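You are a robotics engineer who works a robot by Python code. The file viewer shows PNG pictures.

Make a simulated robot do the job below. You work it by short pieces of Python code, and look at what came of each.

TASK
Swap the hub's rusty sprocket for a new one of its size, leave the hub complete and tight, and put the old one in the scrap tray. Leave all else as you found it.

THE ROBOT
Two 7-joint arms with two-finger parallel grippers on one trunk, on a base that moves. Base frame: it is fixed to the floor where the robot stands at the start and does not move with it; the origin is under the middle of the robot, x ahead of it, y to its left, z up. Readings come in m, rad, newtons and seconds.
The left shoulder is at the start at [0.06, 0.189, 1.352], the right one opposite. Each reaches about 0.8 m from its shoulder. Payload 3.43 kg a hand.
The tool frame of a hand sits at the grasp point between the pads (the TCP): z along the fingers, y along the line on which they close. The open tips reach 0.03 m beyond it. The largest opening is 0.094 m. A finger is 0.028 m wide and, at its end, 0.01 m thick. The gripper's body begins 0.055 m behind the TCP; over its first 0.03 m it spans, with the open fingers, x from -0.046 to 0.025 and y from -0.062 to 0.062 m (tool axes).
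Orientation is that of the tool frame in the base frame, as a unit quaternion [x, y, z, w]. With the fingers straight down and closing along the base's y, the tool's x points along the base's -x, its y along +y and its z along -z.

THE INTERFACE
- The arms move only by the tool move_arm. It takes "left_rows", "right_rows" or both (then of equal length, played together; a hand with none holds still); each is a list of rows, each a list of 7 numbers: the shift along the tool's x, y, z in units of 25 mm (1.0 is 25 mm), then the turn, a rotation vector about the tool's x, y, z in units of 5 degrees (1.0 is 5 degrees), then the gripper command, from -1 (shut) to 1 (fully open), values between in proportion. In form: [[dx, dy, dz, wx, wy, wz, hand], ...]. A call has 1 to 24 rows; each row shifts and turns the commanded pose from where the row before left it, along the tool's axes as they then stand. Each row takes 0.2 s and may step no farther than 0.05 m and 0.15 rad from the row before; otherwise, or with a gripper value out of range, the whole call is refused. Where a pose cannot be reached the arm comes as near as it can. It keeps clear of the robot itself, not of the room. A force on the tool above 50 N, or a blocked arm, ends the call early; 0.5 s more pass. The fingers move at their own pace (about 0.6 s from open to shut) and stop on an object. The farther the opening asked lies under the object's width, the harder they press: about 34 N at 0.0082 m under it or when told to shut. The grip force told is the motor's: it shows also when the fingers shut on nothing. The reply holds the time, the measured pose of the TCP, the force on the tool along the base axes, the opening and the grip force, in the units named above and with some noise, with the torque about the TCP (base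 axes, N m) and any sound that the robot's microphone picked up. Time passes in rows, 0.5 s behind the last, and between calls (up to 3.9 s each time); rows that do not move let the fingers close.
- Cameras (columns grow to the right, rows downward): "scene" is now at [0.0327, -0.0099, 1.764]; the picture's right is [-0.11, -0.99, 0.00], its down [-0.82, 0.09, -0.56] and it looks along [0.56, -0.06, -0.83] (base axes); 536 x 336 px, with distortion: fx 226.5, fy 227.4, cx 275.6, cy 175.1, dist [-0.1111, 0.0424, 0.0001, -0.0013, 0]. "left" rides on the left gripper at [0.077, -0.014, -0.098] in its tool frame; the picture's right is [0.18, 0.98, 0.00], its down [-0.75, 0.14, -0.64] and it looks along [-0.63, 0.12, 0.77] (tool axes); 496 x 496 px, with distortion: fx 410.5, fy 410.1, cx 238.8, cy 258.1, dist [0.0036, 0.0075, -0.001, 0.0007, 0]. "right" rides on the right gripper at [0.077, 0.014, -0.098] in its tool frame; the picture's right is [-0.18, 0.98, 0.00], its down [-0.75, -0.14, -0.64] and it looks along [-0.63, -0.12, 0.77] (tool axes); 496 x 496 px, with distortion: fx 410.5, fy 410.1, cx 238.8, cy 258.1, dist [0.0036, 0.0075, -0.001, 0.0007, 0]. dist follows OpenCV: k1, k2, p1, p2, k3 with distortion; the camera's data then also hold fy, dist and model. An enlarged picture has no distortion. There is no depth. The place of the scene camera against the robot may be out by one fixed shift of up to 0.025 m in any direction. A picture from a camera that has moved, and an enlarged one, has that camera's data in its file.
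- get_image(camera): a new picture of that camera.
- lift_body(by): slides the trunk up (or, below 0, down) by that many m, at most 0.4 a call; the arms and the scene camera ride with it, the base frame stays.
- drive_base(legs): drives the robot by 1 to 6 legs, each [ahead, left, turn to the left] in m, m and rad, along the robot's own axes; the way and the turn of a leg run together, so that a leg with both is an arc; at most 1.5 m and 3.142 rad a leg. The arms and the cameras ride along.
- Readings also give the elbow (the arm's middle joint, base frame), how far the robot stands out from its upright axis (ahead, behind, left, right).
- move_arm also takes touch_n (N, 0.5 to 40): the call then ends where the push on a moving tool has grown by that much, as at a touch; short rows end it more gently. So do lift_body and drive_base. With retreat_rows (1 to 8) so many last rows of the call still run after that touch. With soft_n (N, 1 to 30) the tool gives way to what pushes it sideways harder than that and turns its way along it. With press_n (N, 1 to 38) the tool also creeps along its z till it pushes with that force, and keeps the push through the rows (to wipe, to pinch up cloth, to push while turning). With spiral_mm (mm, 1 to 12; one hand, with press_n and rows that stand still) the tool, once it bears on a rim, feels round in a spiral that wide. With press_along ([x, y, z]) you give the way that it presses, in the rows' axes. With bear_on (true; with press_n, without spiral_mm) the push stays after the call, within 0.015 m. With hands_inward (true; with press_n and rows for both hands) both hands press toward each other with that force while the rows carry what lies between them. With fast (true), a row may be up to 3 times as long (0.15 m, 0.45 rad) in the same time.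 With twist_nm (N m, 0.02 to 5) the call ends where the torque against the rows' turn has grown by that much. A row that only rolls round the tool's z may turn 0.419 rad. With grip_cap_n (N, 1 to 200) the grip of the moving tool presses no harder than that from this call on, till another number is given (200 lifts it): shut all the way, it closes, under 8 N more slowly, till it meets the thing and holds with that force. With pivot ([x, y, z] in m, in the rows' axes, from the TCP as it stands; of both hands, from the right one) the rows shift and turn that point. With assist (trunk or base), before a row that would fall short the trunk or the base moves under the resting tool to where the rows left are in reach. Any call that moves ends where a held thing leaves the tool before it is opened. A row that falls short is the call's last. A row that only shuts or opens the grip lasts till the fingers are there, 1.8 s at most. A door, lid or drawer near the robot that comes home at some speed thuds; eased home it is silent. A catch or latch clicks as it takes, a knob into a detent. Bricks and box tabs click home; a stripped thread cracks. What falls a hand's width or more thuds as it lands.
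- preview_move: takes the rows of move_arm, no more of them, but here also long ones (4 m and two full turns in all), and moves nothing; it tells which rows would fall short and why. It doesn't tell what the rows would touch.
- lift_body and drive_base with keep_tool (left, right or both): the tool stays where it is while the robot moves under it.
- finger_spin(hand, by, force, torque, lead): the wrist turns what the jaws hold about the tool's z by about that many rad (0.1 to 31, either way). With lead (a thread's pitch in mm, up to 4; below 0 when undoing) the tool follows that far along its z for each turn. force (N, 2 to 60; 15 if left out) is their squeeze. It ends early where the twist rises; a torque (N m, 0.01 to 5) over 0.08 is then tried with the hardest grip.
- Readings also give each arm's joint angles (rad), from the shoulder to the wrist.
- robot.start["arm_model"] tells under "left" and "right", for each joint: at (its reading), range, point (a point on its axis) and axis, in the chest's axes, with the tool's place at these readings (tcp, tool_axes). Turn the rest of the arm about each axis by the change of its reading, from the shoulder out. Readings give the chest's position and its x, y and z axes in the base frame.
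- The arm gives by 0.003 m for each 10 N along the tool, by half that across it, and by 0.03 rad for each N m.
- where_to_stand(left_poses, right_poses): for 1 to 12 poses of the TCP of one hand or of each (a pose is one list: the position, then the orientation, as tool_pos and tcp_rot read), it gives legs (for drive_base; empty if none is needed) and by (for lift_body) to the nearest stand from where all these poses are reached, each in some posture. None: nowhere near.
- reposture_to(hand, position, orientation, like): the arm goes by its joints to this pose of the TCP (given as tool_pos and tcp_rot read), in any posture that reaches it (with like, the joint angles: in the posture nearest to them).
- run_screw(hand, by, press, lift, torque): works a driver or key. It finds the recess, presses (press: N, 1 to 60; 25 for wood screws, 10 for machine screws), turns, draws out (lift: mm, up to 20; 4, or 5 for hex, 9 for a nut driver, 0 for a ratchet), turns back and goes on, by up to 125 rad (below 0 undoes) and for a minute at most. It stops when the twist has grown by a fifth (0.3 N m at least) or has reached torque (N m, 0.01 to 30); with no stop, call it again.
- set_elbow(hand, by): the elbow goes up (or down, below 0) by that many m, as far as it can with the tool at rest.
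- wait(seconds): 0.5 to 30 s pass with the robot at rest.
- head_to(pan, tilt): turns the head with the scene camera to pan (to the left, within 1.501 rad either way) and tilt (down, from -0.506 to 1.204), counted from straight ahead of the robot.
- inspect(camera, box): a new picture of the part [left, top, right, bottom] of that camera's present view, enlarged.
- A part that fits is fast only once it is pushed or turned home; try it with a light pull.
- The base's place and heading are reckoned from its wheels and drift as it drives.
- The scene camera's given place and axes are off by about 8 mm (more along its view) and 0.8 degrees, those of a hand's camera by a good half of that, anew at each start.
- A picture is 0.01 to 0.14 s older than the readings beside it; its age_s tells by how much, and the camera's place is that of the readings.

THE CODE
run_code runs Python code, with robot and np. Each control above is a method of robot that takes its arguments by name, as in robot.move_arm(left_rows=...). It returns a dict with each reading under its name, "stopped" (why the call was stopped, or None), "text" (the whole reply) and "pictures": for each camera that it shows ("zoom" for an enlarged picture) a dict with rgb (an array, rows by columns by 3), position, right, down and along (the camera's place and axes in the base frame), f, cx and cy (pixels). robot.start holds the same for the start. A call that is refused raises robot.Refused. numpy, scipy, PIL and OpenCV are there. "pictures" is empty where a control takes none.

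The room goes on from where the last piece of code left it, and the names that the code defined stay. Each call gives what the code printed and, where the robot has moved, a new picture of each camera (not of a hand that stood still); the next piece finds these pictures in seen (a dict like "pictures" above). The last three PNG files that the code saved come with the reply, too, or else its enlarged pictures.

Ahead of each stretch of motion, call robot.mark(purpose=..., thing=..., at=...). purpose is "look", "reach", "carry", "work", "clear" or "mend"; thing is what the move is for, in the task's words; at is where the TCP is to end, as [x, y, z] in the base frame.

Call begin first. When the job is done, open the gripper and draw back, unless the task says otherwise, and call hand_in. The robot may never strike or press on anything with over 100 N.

Request:
begin()

```text
The code runs in /workdir/runs/start0.
clock: 0.0
left_tool_pos: [0.3876, 0.1442, 1.1658]
left_tcp_rot: [0.0, 1.0, 0.0, 0.0]
left_force: [0.0, 0.3, -0.1]
left_torque: [0.02, -0.02, 0.0]
left_gripper_width: 0.0938
left_gripper_force: 0.1
left_joint angles: [-0.134, 0.316, 0.403, 1.97, 0.002, 0.45, 0.133]
left_elbow: [0.2399, 0.1648, 1.6018]
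right_tool_pos: [0.3146, -0.1546, 1.1586]
right_tcp_rot: [0.0, 1.0, 0.0, -0.001]
right_force: [0.4, 0.7, 0.2]
right_torque: [0.01, -0.03, 0.02]
right_gripper_width: 0.0939
right_gripper_force: 0.2
right_joint angles: [-0.136, 0.176, 0.456, 2.239, 0.0, 0.271, 0.136]
right_elbow: [0.2069, -0.1684, 1.6178]
trunk travel left (down, up): [-0.924, 0.066]
robot x, y, heading: [-0.001, 0.001, 0.006]
stands out: [0.434, 0.23, 0.262, 0.263]
chest position: [0.0018, -0.0003, 1.3518]
chest axes: [[1.0, 0.0, -0.0013], [0.0, 1.0, 0.0], [0.0013, 0.0, 1.0]]
head pan, tilt: [-0.108, 0.976]
at 0 s; pictures: scene, right, left
```

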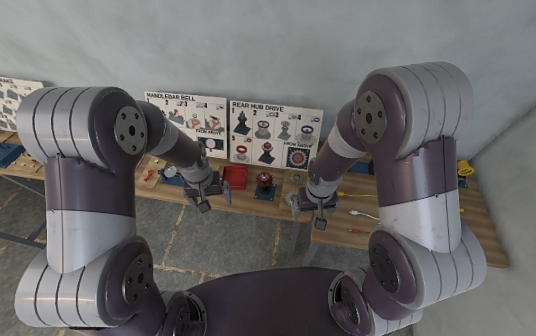

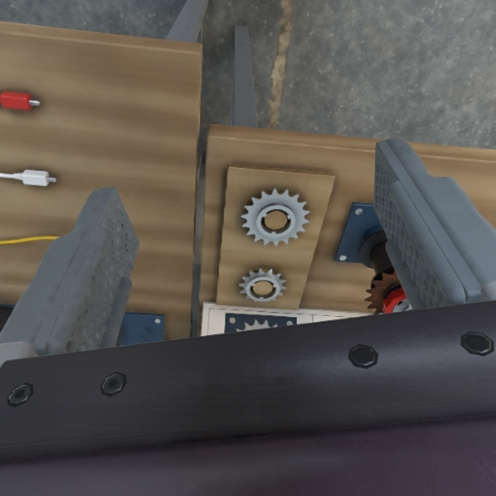

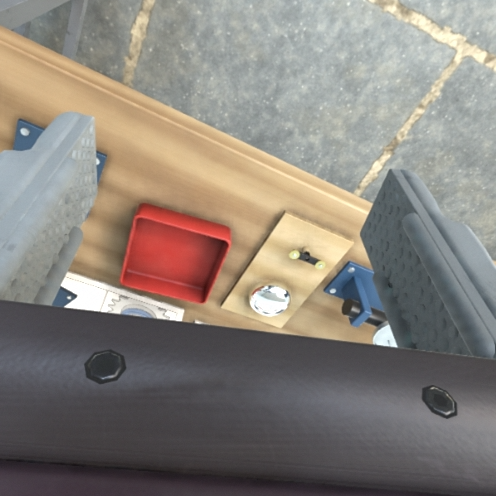

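```python
from PIL import Image
print(robot.start.keys())
for k,v in robot.start['pictures'].items():
    print(k,{a:b for a,b in v.items() if a!='rgb'})
r=robot.inspect(camera='scene',box=[225,95,330,175])
print(r['text'])
z=r['pictures']['zoom']; print({a:b for a,b in z.items() if a!='rgb'}, z['rgb'].shape)
r2=robot.inspect(camera='scene',box=[215,150,320,220])
print(robot.start['arm_model'])
```

```text
dict_keys(['stopped', 'text', 'clock', 'left_tool_pos', 'left_tcp_rot', 'left_force', 'left_torque', 'left_gripper_width', 'left_gripper_force', 'left_joint angles', 'left_elbow', 'right_tool_pos', 'right_tcp_rot', 'right_force', 'right_torque', 'right_gripper_width', 'right_gripper_force', 'right_joint angles', 'right_elbow', 'trunk travel left (down, up)', 'robot x, y, heading', 'stands out', 'chest position', 'chest axes', 'head pan, tilt', 'pictures', 'arm_model'])
scene {'position': array([ 0.0327, -0.0099,  1.764 ]), 'right': array([-1.081e-01, -9.941e-01,  1.000e-04]), 'down': array([-0.824 ,  0.0895, -0.5595]), 'along': array([ 0.5562, -0.0606, -0.8288]), 'f': 226.5, 'cx': 275.6, 'cy': 175.1, 'fy': 227.4, 'dist': array([-1.111e-01,  4.240e-02,  1.000e-04, -1.300e-03,  0.000e+00]), 'model': 'radial', 'age_s': 0.079}
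right {'position': array([ 0.2373, -0.1381,  1.257 ]), 'right': array([1.838e-01, 9.830e-01, 2.000e-04]), 'down': array([ 0.7544, -0.1411,  0.6411]), 'along': array([ 0.6302, -0.1177, -0.7675]), 'f': 410.5, 'cx': 238.8, 'cy': 258.1, 'fy': 410.1, 'dist': array([ 0.0036,  0.0075, -0.001 ,  0.0007,  0.    ]), 'model': 'radial', 'age_s': 0.093}
left {'position': array([0.3107, 0.1309, 1.2631]), 'right': array([-0.1836,  0.983 , -0.0017]), 'down': array([0.7542, 0.1421, 0.6411]), 'along': array([ 0.6304,  0.1164, -0.7674]), 'f': 410.5, 'cx': 238.8, 'cy': 258.1, 'fy': 410.1, 'dist': array([ 0.0036,  0.0075, -0.001 ,  0.0007,  0.    ]), 'model': 'radial', 'age_s': 0.087}
4.08 times; it has an f, cx and cy of its own
{'position': array([ 0.0327, -0.0099,  1.764 ]), 'right': array([-1.081e-01, -9.941e-01,  1.000e-04]), 'down': array([-0.824 ,  0.0895, -0.5595]), 'along': array([ 0.5562, -0.0606, -0.8288]), 'f': 923.3, 'cx': 259.5, 'cy': 332.1, 'age_s': 0.079} (332, 536, 3)
{'left': {'at': [-0.13404, 0.31625, 0.40369, 1.97083, 0.00122, 0.44977, 0.13247], 'range': [[-2.25147, 2.25147], [-0.31416, 2.70526], [-0.45379, 1.65806], [0.03491, 2.56563], [-2.86234, 2.86234], [-2.00713, 0.95993], [-3.00197, 3.00197]], 'point': [[0.0584, 0.1889, -0.0995], [0.0583, 0.1889, 0.0005], [0.107, 0.1823, 0.1514], [0.2365, 0.1648, 0.2481], [0.3049, 0.1556, 0.1854], [0.3845, 0.1449, 0.0199], [0.3847, 0.1448, -0.0501]], 'axis': [[-0.0013, 0.0, 1.0], [0.1336, 0.991, 0.0001], [0.1336, 0.991, 0.0001], [0.1336, 0.991, 0.0001], [-0.4329, 0.0582, 0.8995], [0.1324, 0.9912, -0.0004], [-0.0023, 0.0007, 1.0]], 'slides': [False, False, False, False, False, False, False], 'tcp': [0.385, 0.1447, -0.1851], 'tool_axes': [[-1.0, 0.0003, -0.0023], [0.0003, 1.0, -0.0007], [0.0023, -0.0007, -1.0]]}, 'right': {'at': [-0.13631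, 0.17575, 0.45518, 2.23943, -0.00017, 0.27105, 0.13648], 'range': [[-2.25147, 2.25147], [-0.31416, 2.70526], [-0.45379, 1.65806], [0.03491, 2.56563], [-2.86234, 2.86234], [-2.00713, 0.95993], [-3.00197, 3.00197]], 'point': [[0.0584, -0.1888, -0.0995], [0.0583, -0.1888, 0.0005], [0.0856, -0.185, 0.1568], [0.206, -0.1685, 0.2647], [0.2621, -0.1608, 0.1907], [0.3112, -0.1541, 0.0136], [0.3113, -0.1541, -0.0564]], 'axis': [[0.0013, 0.0, -1.0], [-0.1359, 0.9907, -0.0002], [-0.1359, 0.9907, -0.0002], [-0.1359, 0.9907, -0.0002], [0.2667, 0.0364, -0.9631], [-0.1362, 0.9907, -0.0003], [0.0015, -0.0001, -1.0]], 'slides': [False, False, False, False, False, False, False], 'tcp': [0.3115, -0.1541, -0.1914], 'tool_axes': [[-1.0, 0.0, -0.0015], [0.0, 1.0, -0.0001], [0.0015, -0.0001, -1.0]]}}
at 0 s; pictures: 002_zoom.png, 003_zoom.png
```

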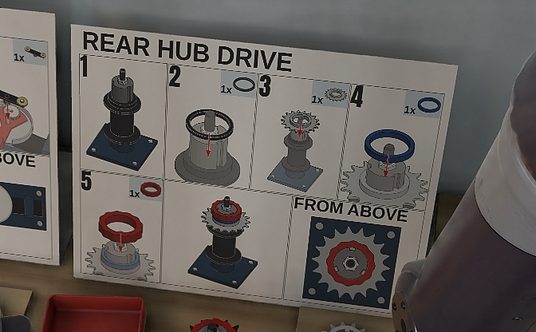

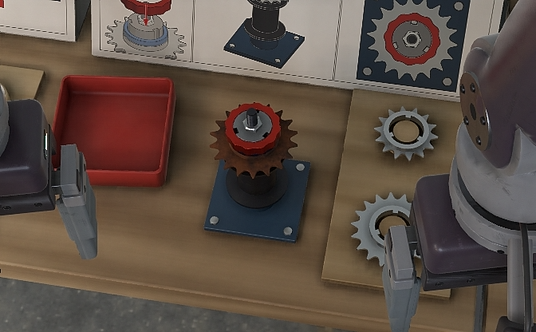

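```python
import cv2
def zoom(cam,box,name=None,up=2):
    r=robot.inspect(camera=cam,box=box)
    z=r['pictures']['zoom']
    if name:
        im=Image.fromarray(z['rgb']); im=im.resize((im.width*up,im.height*up),Image.LANCZOS); im.save(name)
    return z
za=zoom('scene',[228,102,280,138],'a.png')
zb=zoom('scene',[272,106,324,146],'b.png')
zc=zoom('scene',[226,132,284,170],'c.png')
```

```text
at 0 s; pictures: a.png, b.png, c.png
```

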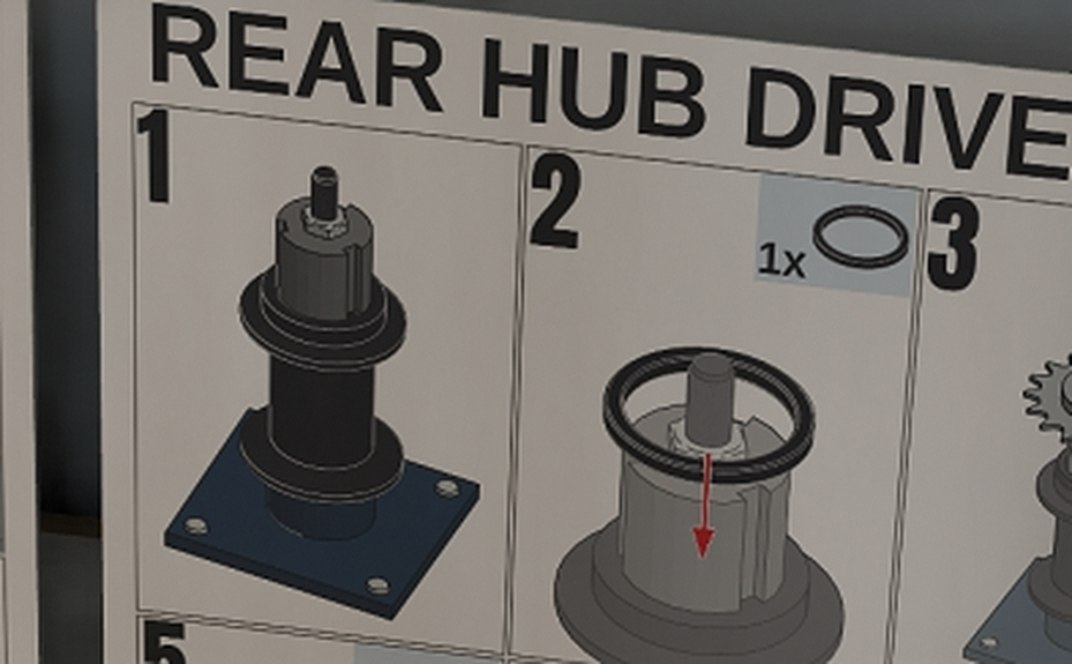

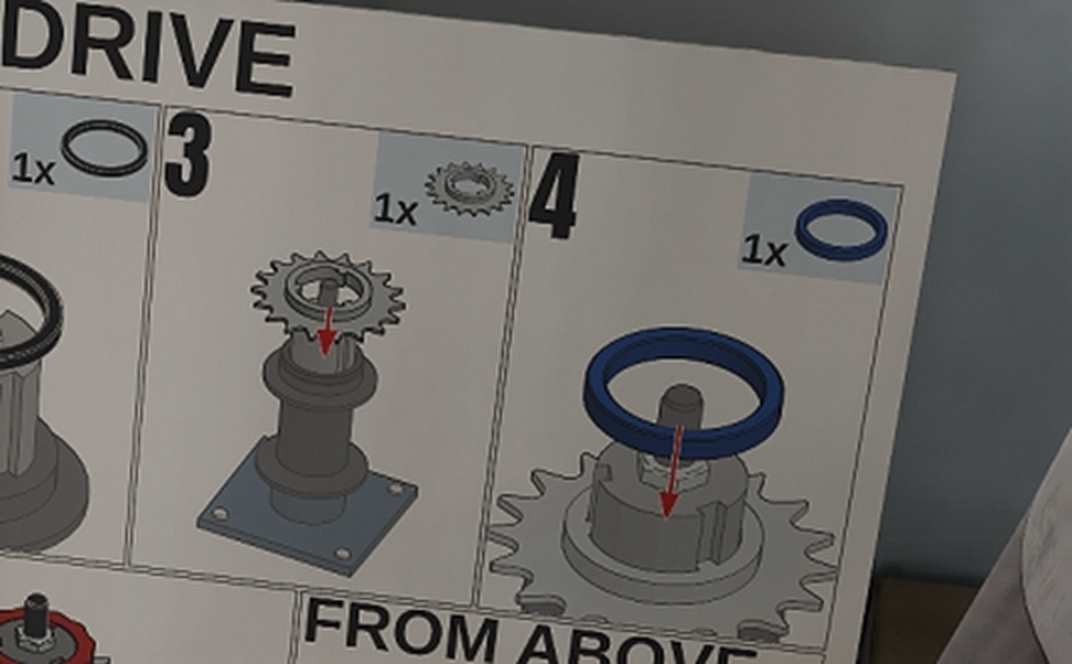

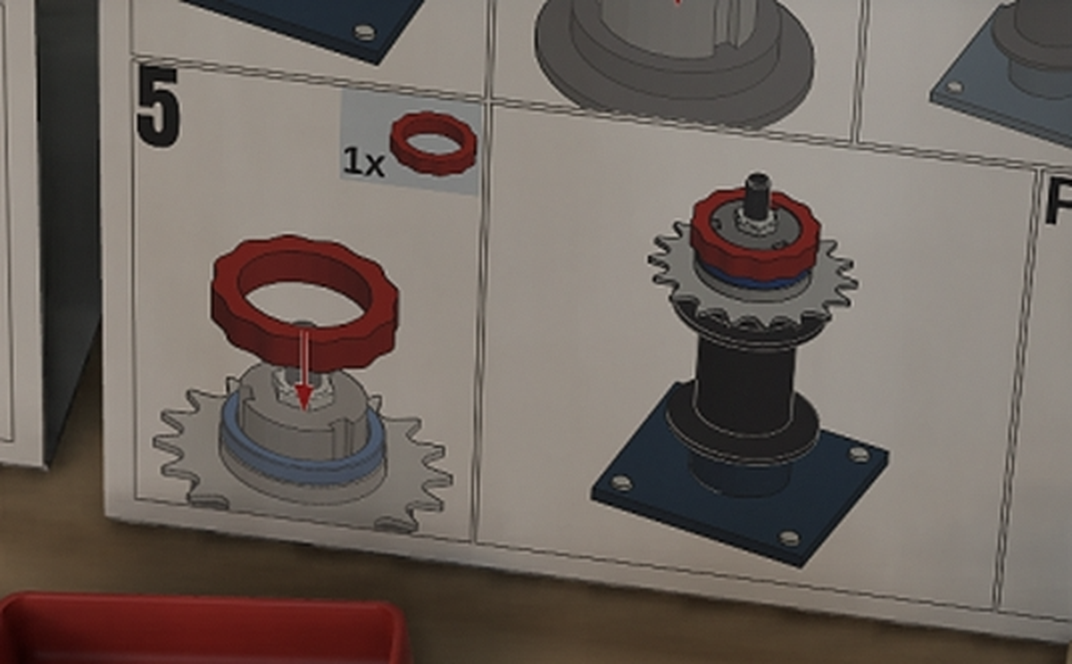

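```python
zhub=zoom('scene',[243,168,288,203],'a.png')
zsp=zoom('right',[220,175,330,315],'b.png')
zc=zoom('scene',[278,140,320,172],'c.png')
```

```text
at 0 s; pictures: a.png, b.png, c.png
```

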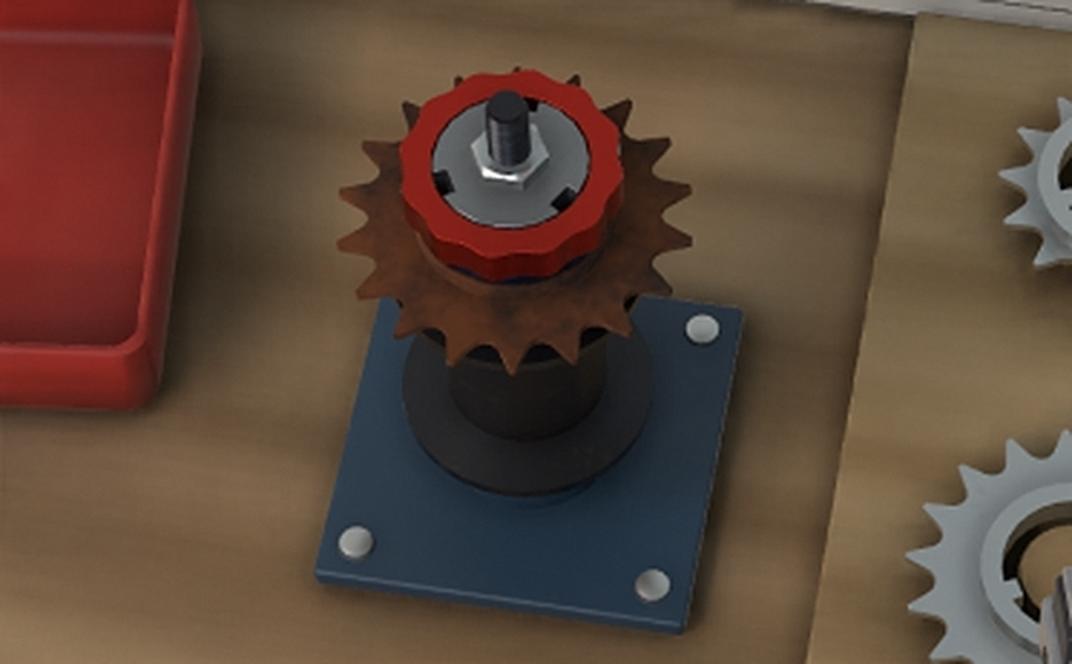

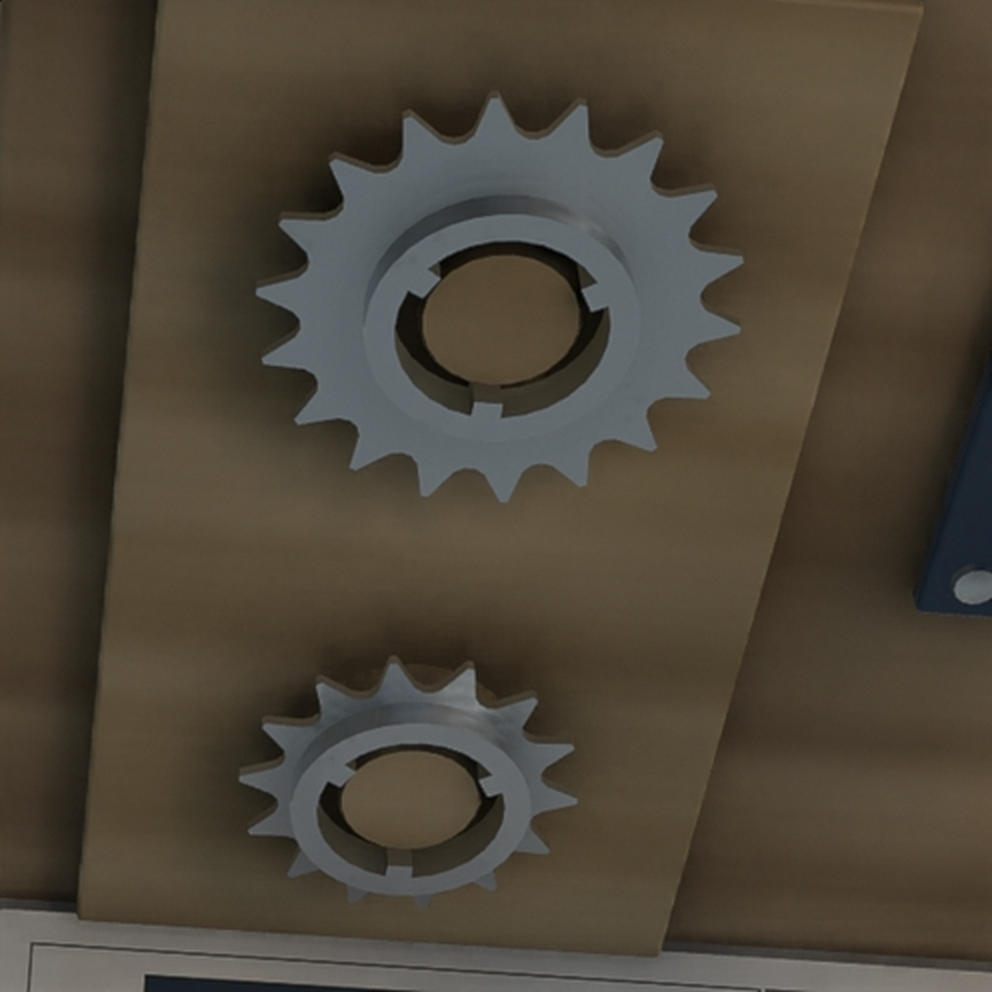

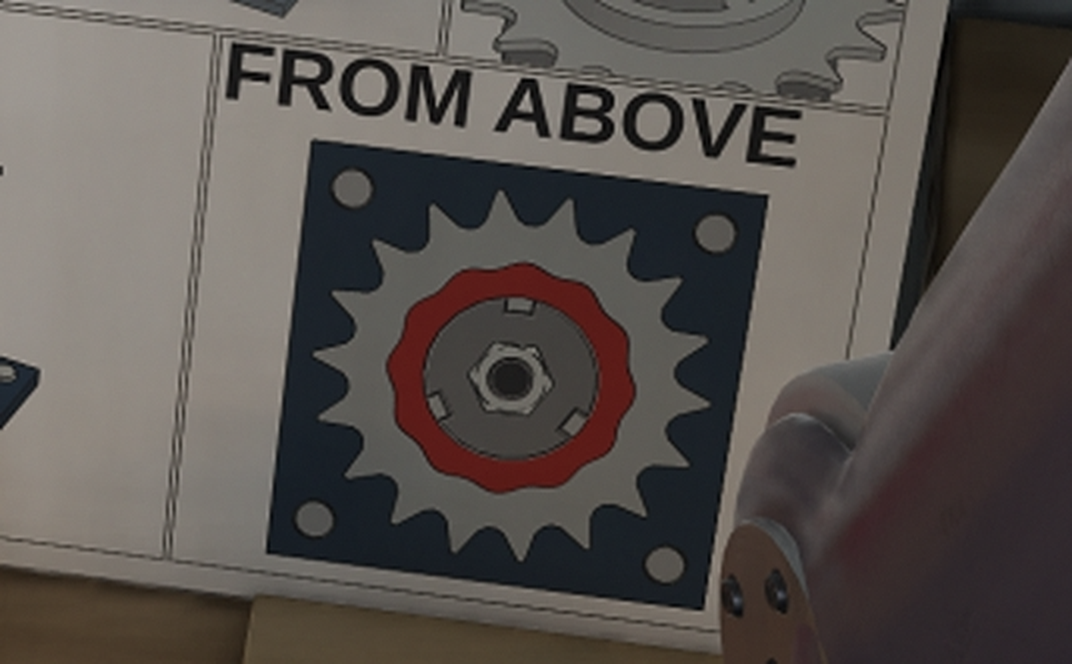

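```python
z1=zoom('scene',[130,130,260,220],'a.png')
z2=zoom('scene',[290,140,490,270],'b.png')
z3=zoom('left',[80,160,400,360],'c.png')
```

```text
at 0 s; pictures: a.png, b.png, c.png
```

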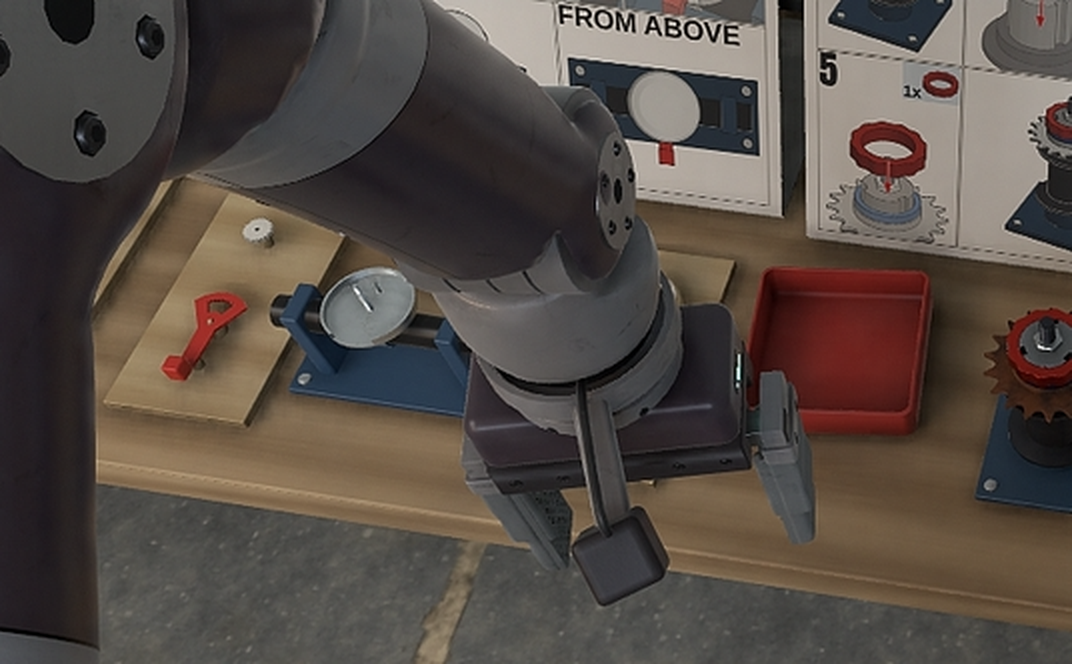

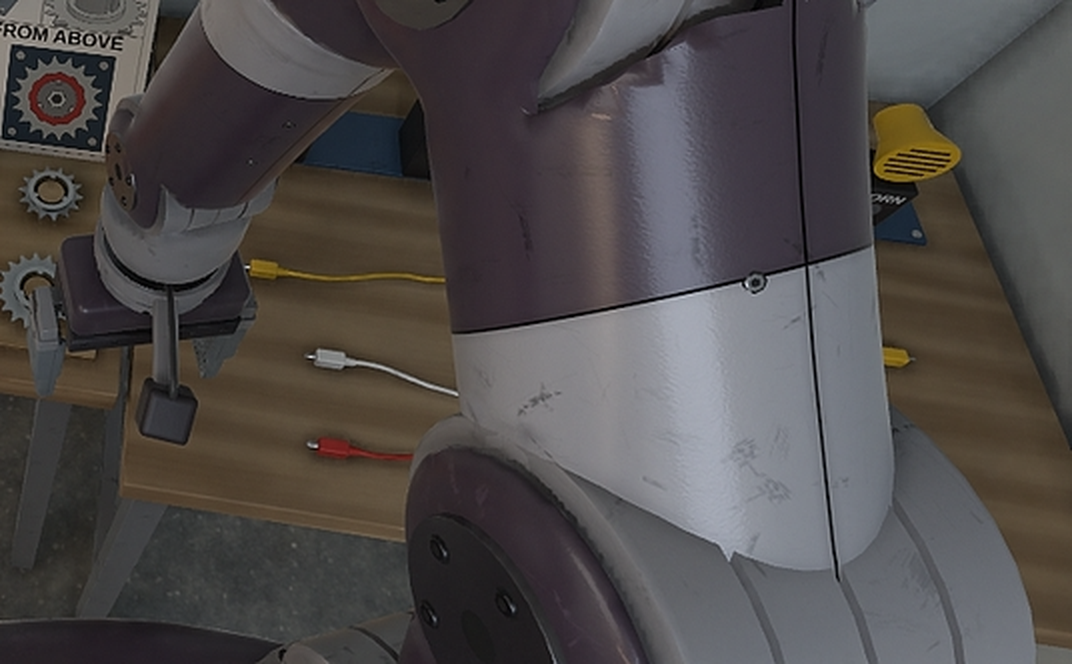

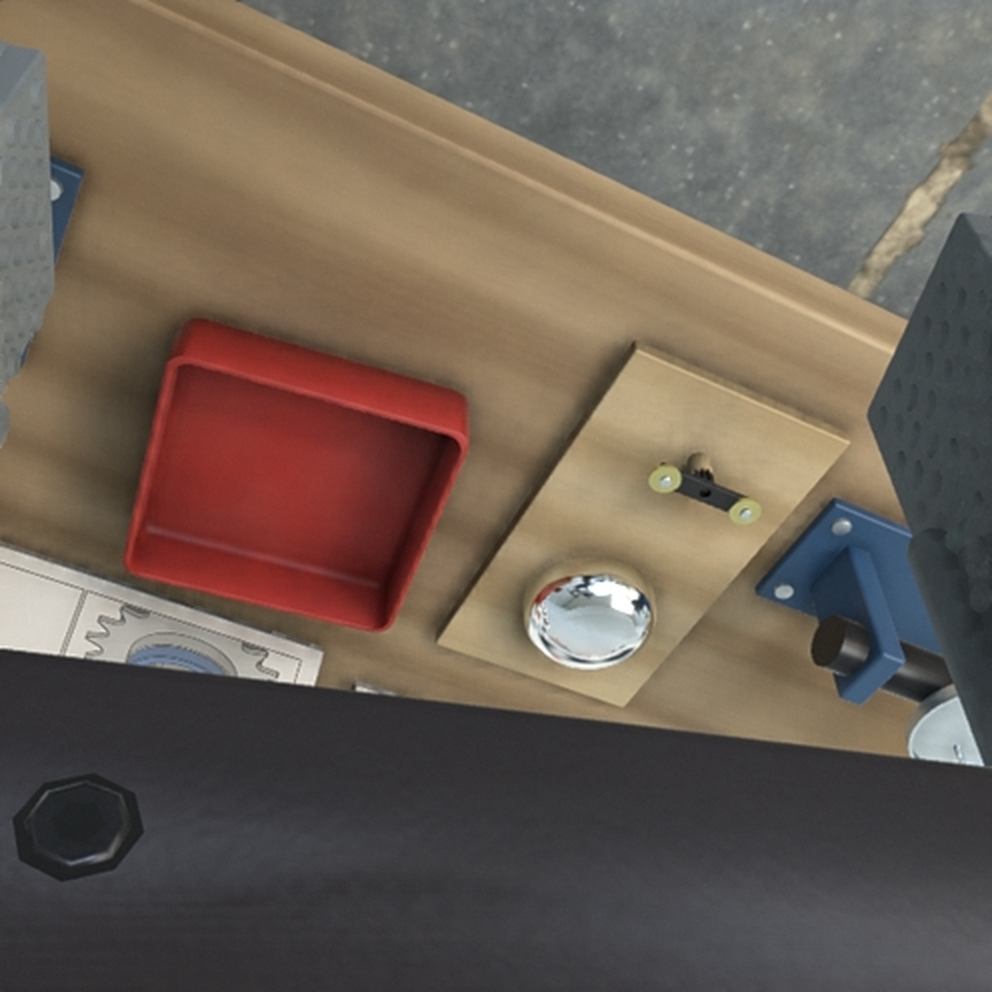

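```python
from scipy.spatial.transform import Rotation as R
from scipy.optimize import least_squares
np.set_printoptions(precision=4,suppress=True,linewidth=150)
def ray(p,u,v):
    if 'dist' in p and p.get('dist') is not None:
        K=np.array([[p['f'],0,p['cx']],[0,p.get('fy',p['f']),p['cy']],[0,0,1]])
        x,y=cv2.undistortPoints(np.array([[[u,v]]],float),K,np.array(p['dist'],float))[0,0]
    else:
        x=(u-p['cx'])/p['f']; y=(v-p['cy'])/p['f']
    d=np.array(p['along'])+x*np.array(p['right'])+y*np.array(p['down'])
    return np.array(p['position'],float),d/np.linalg.norm(d)
def proj(p,X):
    X=np.atleast_2d(X)-np.array(p['position'])
    c=np.stack([X@p['right'],X@p['down'],X@p['along']],1)
    if 'dist' in p and p.get('dist') is not None:
        K=np.array([[p['f'],0,p['cx']],[0,p.get('fy',p['f']),p['cy']],[0,0,1]])
        return cv2.projectPoints(c,np.zeros(3),np.zeros(3),K,np.array(p['dist'],float))[0][:,0]
    return np.stack([p['cx']+p['f']*c[:,0]/c[:,2],p['cy']+p['f']*c[:,1]/c[:,2]],1)
def onz(p,u,v,z):
    o,d=ray(p,u,v); return o+d*(z-o[2])/d[2]
def tri(obs):
    A=np.zeros((3,3));b=np.zeros(3);rs=[]
    for p,u,v in obs:
        o,d=ray(p,u,v);M=np.eye(3)-np.outer(d,d);A+=M;b+=M@o;rs.append((o,M))
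    X=np.linalg.solve(A,b)
    return X,[round(float(np.linalg.norm(M@(X-o))),4) for o,M in rs]
zs2=zoom('scene',[270,165,320,215],'a.png')
zr2=zoom('right',[300,170,440,320],'b.png')
zl2=zoom('left',[0,100,160,320],'c.png')
```

```text
at 0 s; pictures: a.png, b.png, c.png
```

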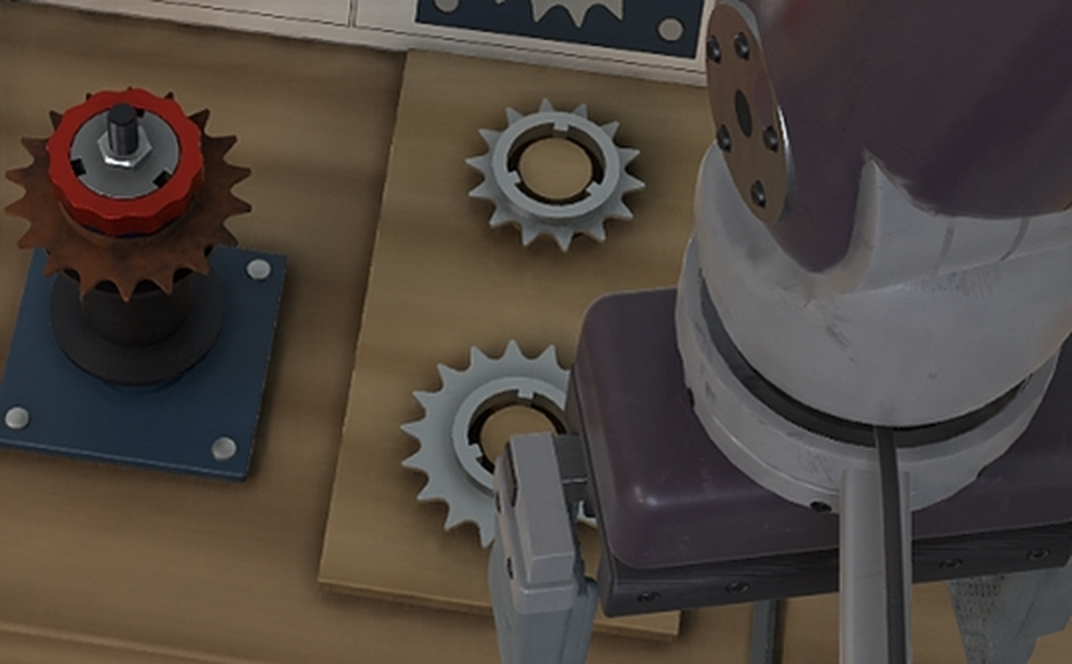

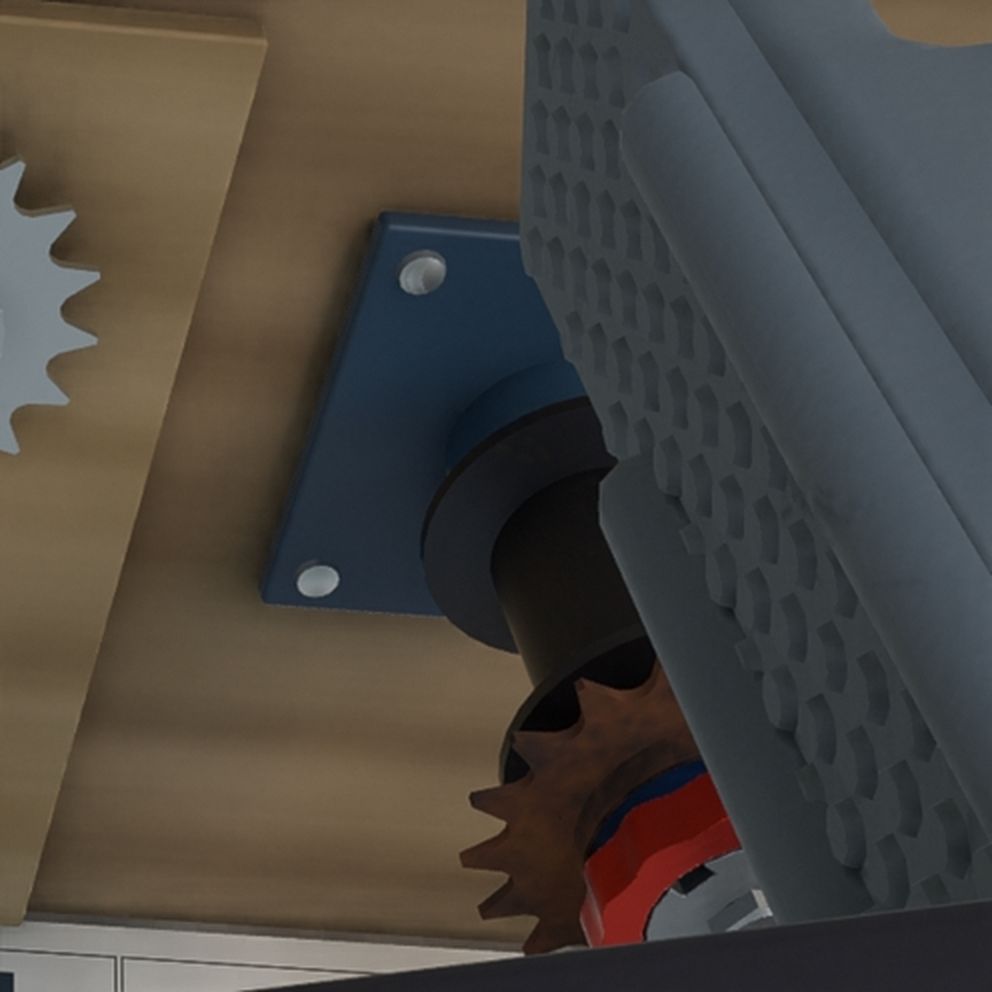

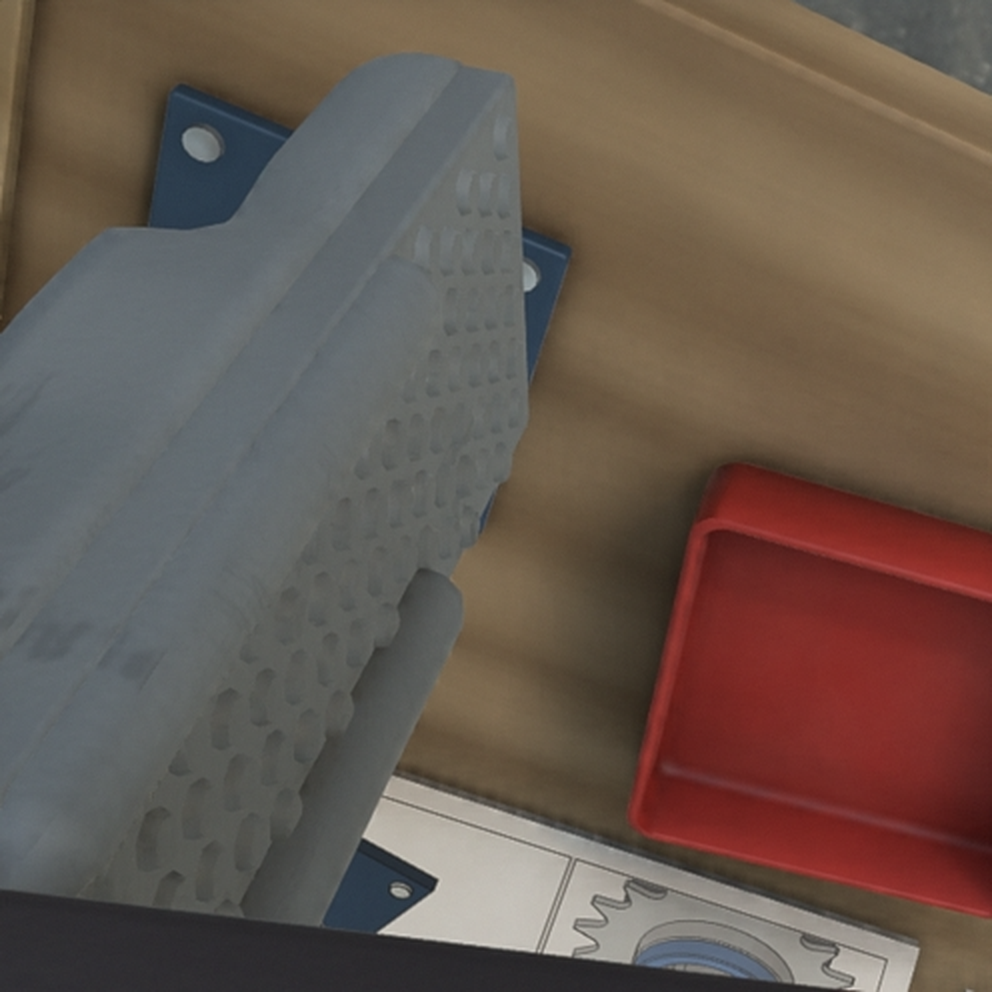

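```python
def U(p,u,v,up=2): return (p,(u+0.5)/up-0.5,(v+0.5)/up-0.5)
print('bolt near right', tri([U(zs2,223,448),U(zr2,423,274),U(zl2,201,144)]))
print('bolt near right RL', tri([U(zr2,423,274),U(zl2,201,144)]))
print('bolt near right SR', tri([U(zr2,423,274),U(zs2,223,448)]))
print('bolt near right SL', tri([U(zl2,201,144),U(zs2,223,448)]))
print('bolt far right', tri([U(zs2,258,268),U(zr2,318,581)]))
print('bolt near left', tri([U(zs2,16,417),U(zl2,522,275)]))
print('board corner', tri([U(zs2,319,581),U(zr2,267,42)]))
print('small sprocket boss top', tri([U(zs2,555,158),U(zsp,411,809)]))
```

```text
bolt near right (array([ 0.5134, -0.0484,  0.8659]), [0.0057, 0.004, 0.0018])
bolt near right RL (array([ 0.5161, -0.0514,  0.8642]), [0.0006, 0.0006])
bolt near right SR (array([ 0.5229, -0.0464,  0.8494]), [0.0043, 0.0043])
bolt near right SL (array([ 0.5046, -0.043 ,  0.8806]), [0.0021, 0.0021])
bolt far right (array([ 0.5923, -0.0662,  0.8501]), [0.0036, 0.0036])
bolt near left (array([0.5207, 0.0247, 0.8856]), [0.0018, 0.0018])
board corner (array([ 0.4685, -0.0729,  0.8529]), [0.0047, 0.0047])
small sprocket boss top (array([ 0.6122, -0.1746,  0.87  ]), [0.0016, 0.0016])
at 0 s; pictures: none, as the robot has not moved
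```

```python
fl1=zoom('left',[20,95,140,275],'a.png')
fl2=zoom('left',[340,150,496,330],'b.png')
S=robot.start
def pose(r,h): return np.array(r[h+'_tool_pos'],float),R.from_quat(r[h+'_tcp_rot'])
p,Q=pose(S,'left')
for sy in (-1,1):
    for x in (-0.014,0,0.014):
        X=p+Q.apply([x,sy*0.0469,0.03])
        print(sy,x,proj(fl1 if sy<0 else fl2,X)*2)
im=Image.fromarray(S['pictures']['left']['rgb']).resize((992,992),Image.LANCZOS); im.save('c.png')
```

```text
-1 -0.014 [[629.3423 630.993 ]]
-1 0 [[624.2288 446.3586]]
-1 0.014 [[618.4388 237.2994]]
1 -0.014 [[163.9215 532.3498]]
1 0 [[236.2417 372.7885]]
1 0.014 [[317.4053 193.7159]]
at 0 s; pictures: a.png, b.png, c.png
```

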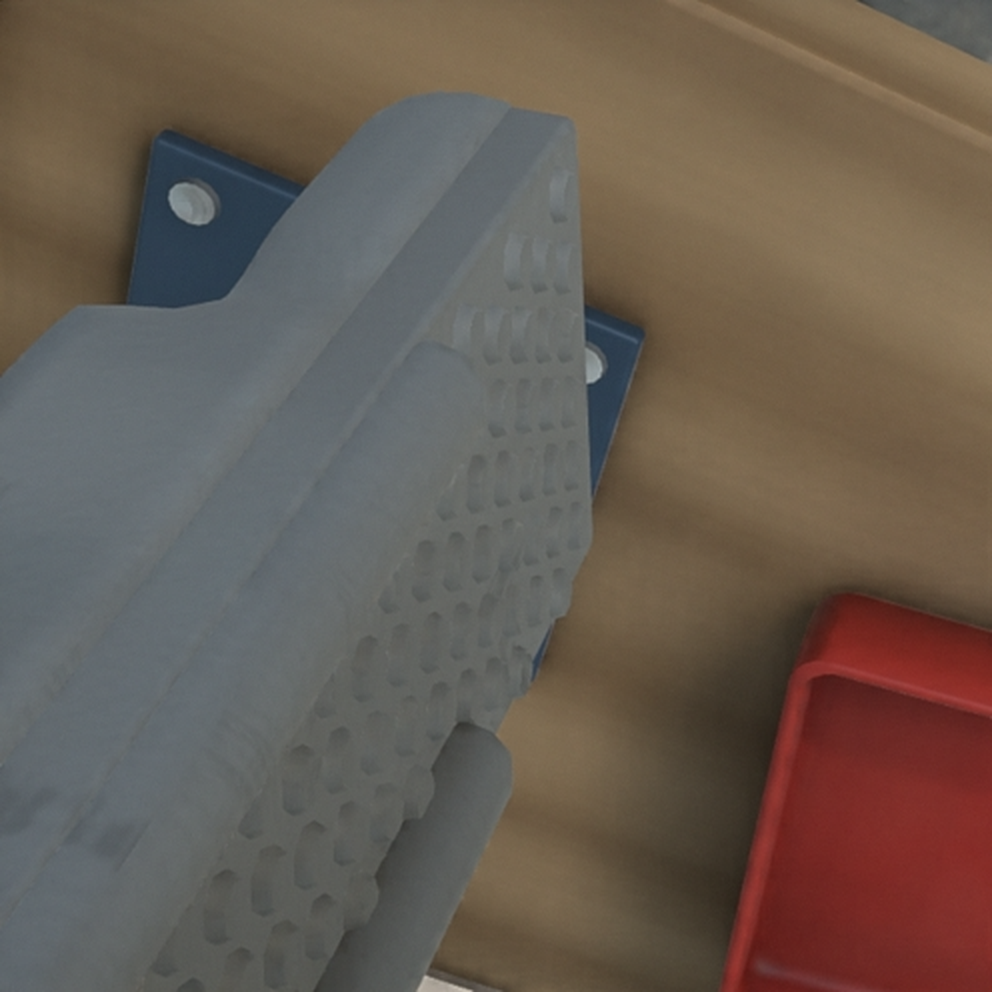

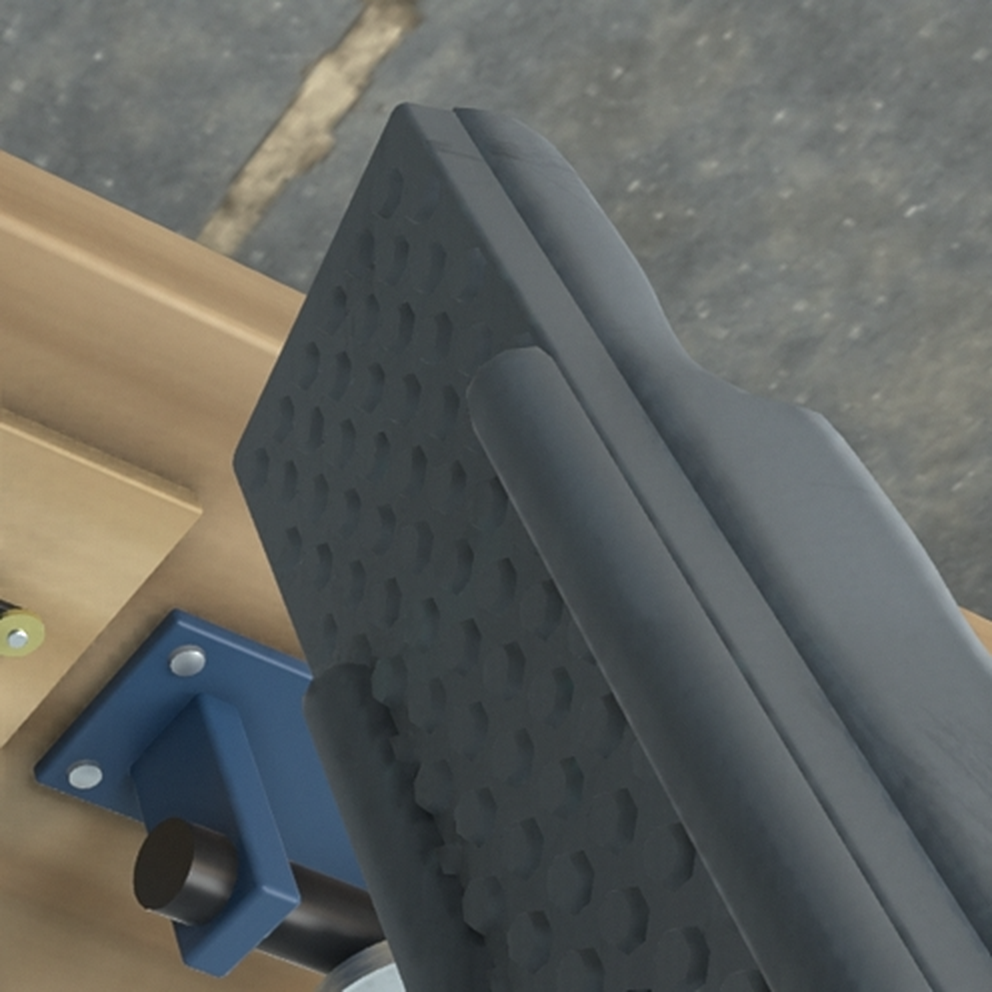

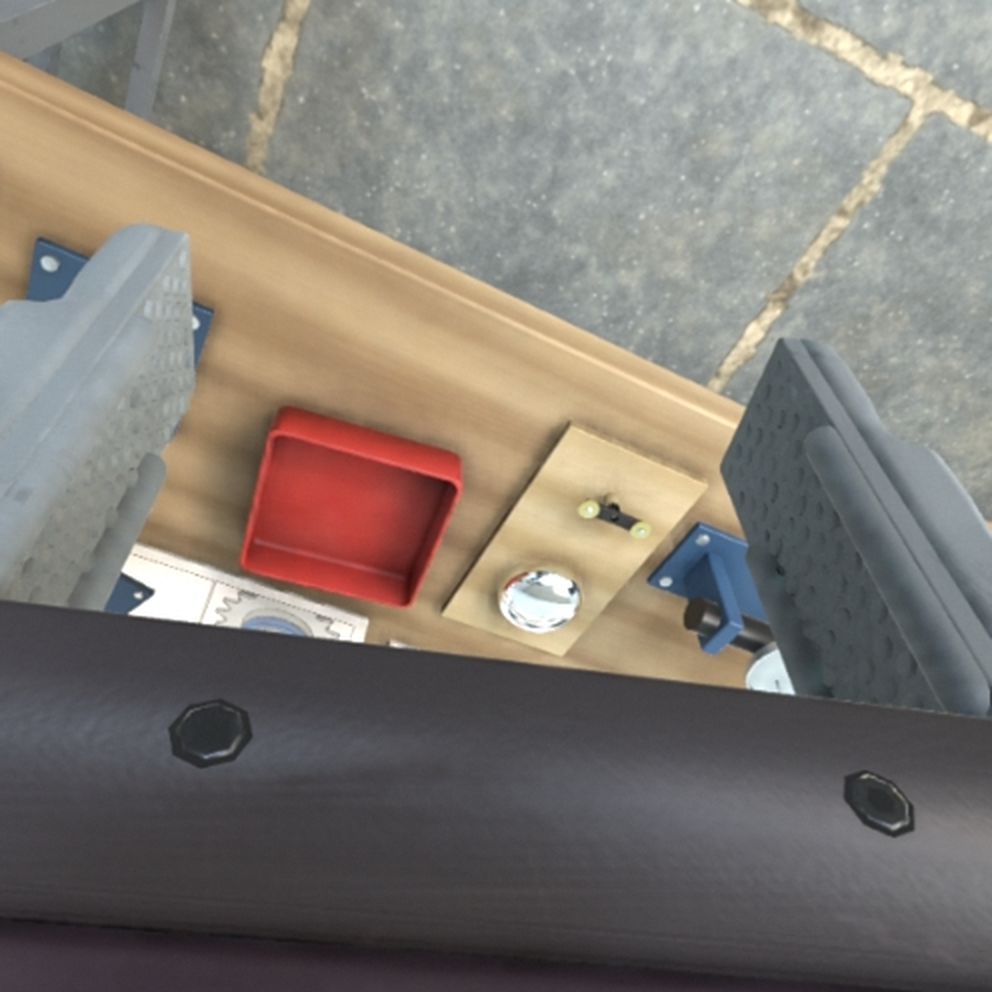

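```python
def toolray(pic,u,v,p,Q):
    o,d=ray(pic,u,v); return Q.inv().apply(o-p),Q.inv().apply(d)
p,Q=pose(S,'left')
FL=[(toolray(*U(fl1,572,116),p,Q),1,-1),(toolray(*U(fl1,593,545),p,Q),-1,-1),(toolray(*U(fl2,400,101),p,Q),1,1),(toolray(*U(fl2,232,463),p,Q),-1,1)]
def fitf(F,w=0.094):
    def res(x):
        out=[]
        for (o,d),sx,sy in F:
            X=np.array([sx*x[3],sy*w/2,0.03])-(o+x[:3])
            out+=list(X-d*(X@d))
        return np.array(out)*1000
    s=least_squares(res,[0,0,0,0.014]); return s.x,s.fun
print(fitf(FL))
print(FL[0][0][0])
fr1=zoom('right',[20,165,176,345],'a.png')
fr2=zoom('right',[340,115,496,295],'b.png')
```

```text
(array([-0.0101,  0.0005,  0.0059,  0.0136]), array([ 0.0652,  0.1153,  0.0613,  0.149 , -0.1164,  0.0662, -0.0652,  0.0308, -0.0437, -0.149 , -0.0297, -0.0838]))
[ 0.0769 -0.0133 -0.0973]
at 0 s; pictures: a.png, b.png
```

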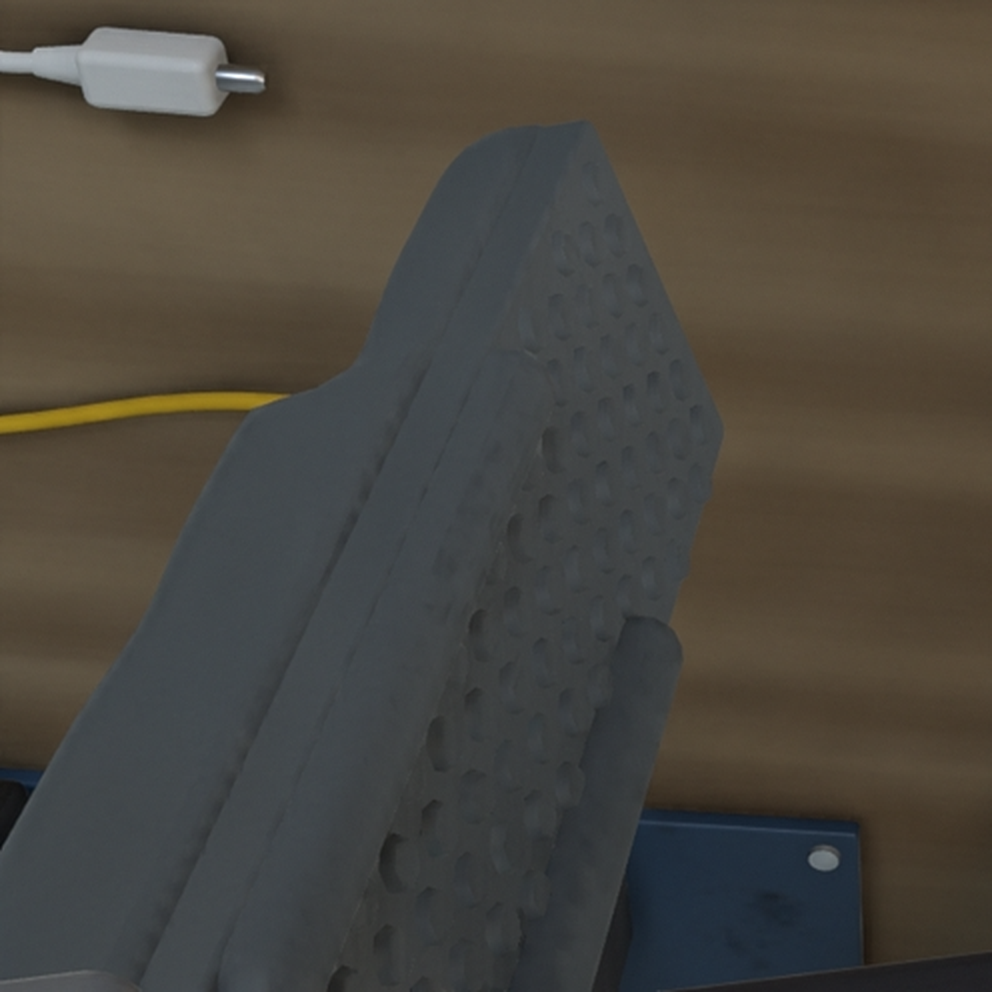

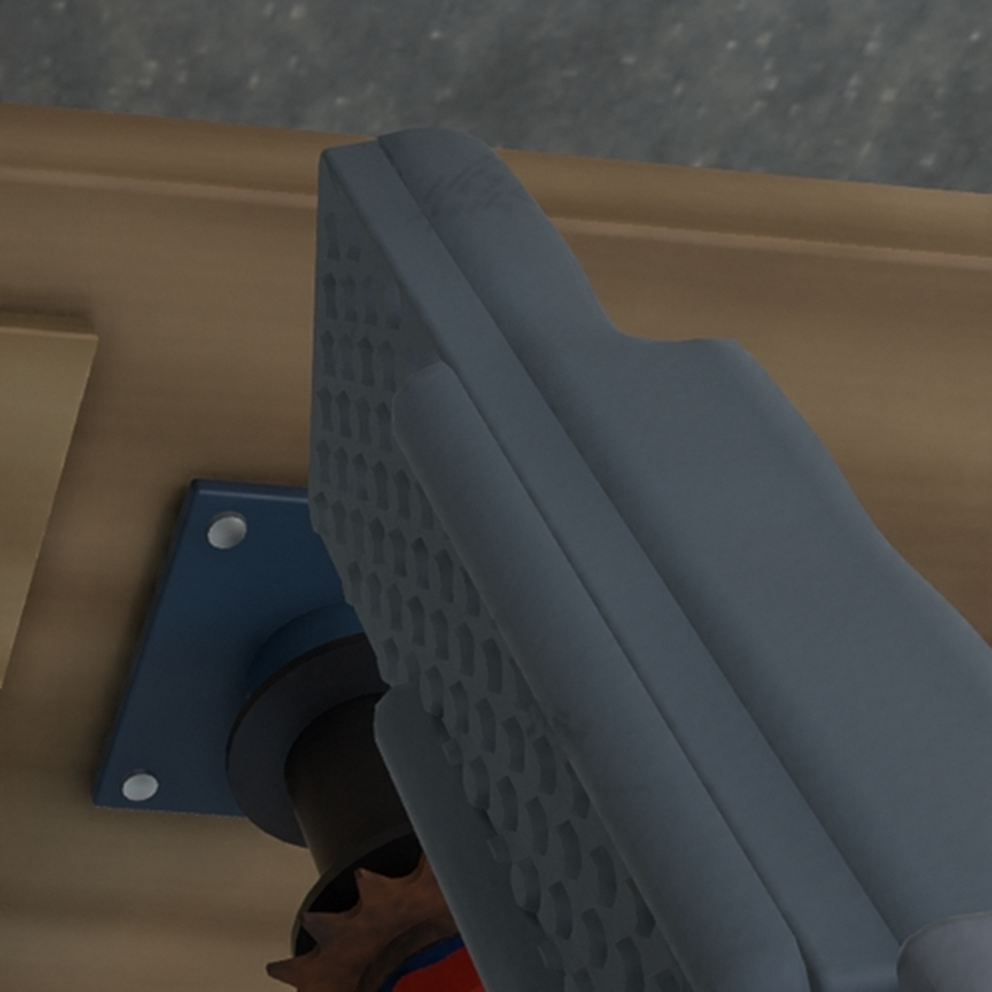

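```python
p,Q=pose(S,'right')
FR=[(toolray(*U(fr1,588,118),p,Q),1,-1),(toolray(*U(fr1,726,430),p,Q),-1,-1),(toolray(*U(fr2,321,149),p,Q),1,1),(toolray(*U(fr2,308,518),p,Q),-1,1)]
print(fitf(FR)); print(FR[0][0][0])
def shifted(pic,dv): 
    q=dict(pic); q['position']=np.array(pic['position'])+dv; return q
dL=pose(S,'left')[1].apply(fitf(FL)[0][:3]); dR=pose(S,'right')[1].apply(fitf(FR)[0][:3])
print('bolt near right RL', tri([U(shifted(zr2,dR),423,274),U(shifted(zl2,dL),201,144)]))
for z in (0.855,0.865,0.875):
    B=[onz(*U(zhub,u,v),z) for u,v in [(355,541),(652,584),(702,328)]]
    c=(B[0]+B[2])/2
    print(z,B,np.linalg.norm(B[0]-B[1]),np.linalg.norm(B[2]-B[1]),c)
    for nm,(u,v) in dict(axle=(506,104),driver=(511,161),spr=(514,212)).items():
        o,d=ray(*U(zhub,u,v)); t=(c[0]-o[0])/d[0]; print(nm,o+t*d)
```

```text
(array([ 0.0035, -0.0045, -0.0049,  0.0137]), array([-0.0449,  0.0511, -0.    , -0.2459, -0.0534, -0.1979,  0.0449, -0.0951,  0.0478,  0.2459,  0.0974,  0.1501]))
[ 0.0775  0.0165 -0.0982]
bolt near right RL (array([ 0.5268, -0.0525,  0.8525]), [0.0015, 0.0015])
0.855 [array([0.5354, 0.0255, 0.855 ]), array([ 0.5161, -0.0442,  0.855 ]), array([ 0.5859, -0.0636,  0.855 ])] 0.0723737413953331 0.07247745270605216 [ 0.5607 -0.019   0.855 ]
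axle [ 0.5607 -0.0189  0.9969]
driver [ 0.5607 -0.0191  0.9746]
spr [ 0.5607 -0.0189  0.954 ]
0.865 [array([0.5299, 0.0251, 0.865 ]), array([ 0.5108, -0.0439,  0.865 ]), array([ 0.5799, -0.063 ,  0.865 ])] 0.07157755062090701 0.07168012099311445 [ 0.5549 -0.0189  0.865 ]
axle [ 0.5549 -0.0188  1.0054]
driver [ 0.5549 -0.019   0.9833]
spr [ 0.5549 -0.0188  0.9629]
0.875 [array([0.5243, 0.0247, 0.875 ]), array([ 0.5055, -0.0435,  0.875 ]), array([ 0.5738, -0.0624,  0.875 ])] 0.07078135984648089 0.07088278928017651 [ 0.549  -0.0188  0.875 ]
axle [ 0.549  -0.0187  1.0138]
driver [ 0.549  -0.0189  0.992 ]
spr [ 0.549  -0.0187  0.9718]
at 0 s; pictures: none, as the robot has not moved
```

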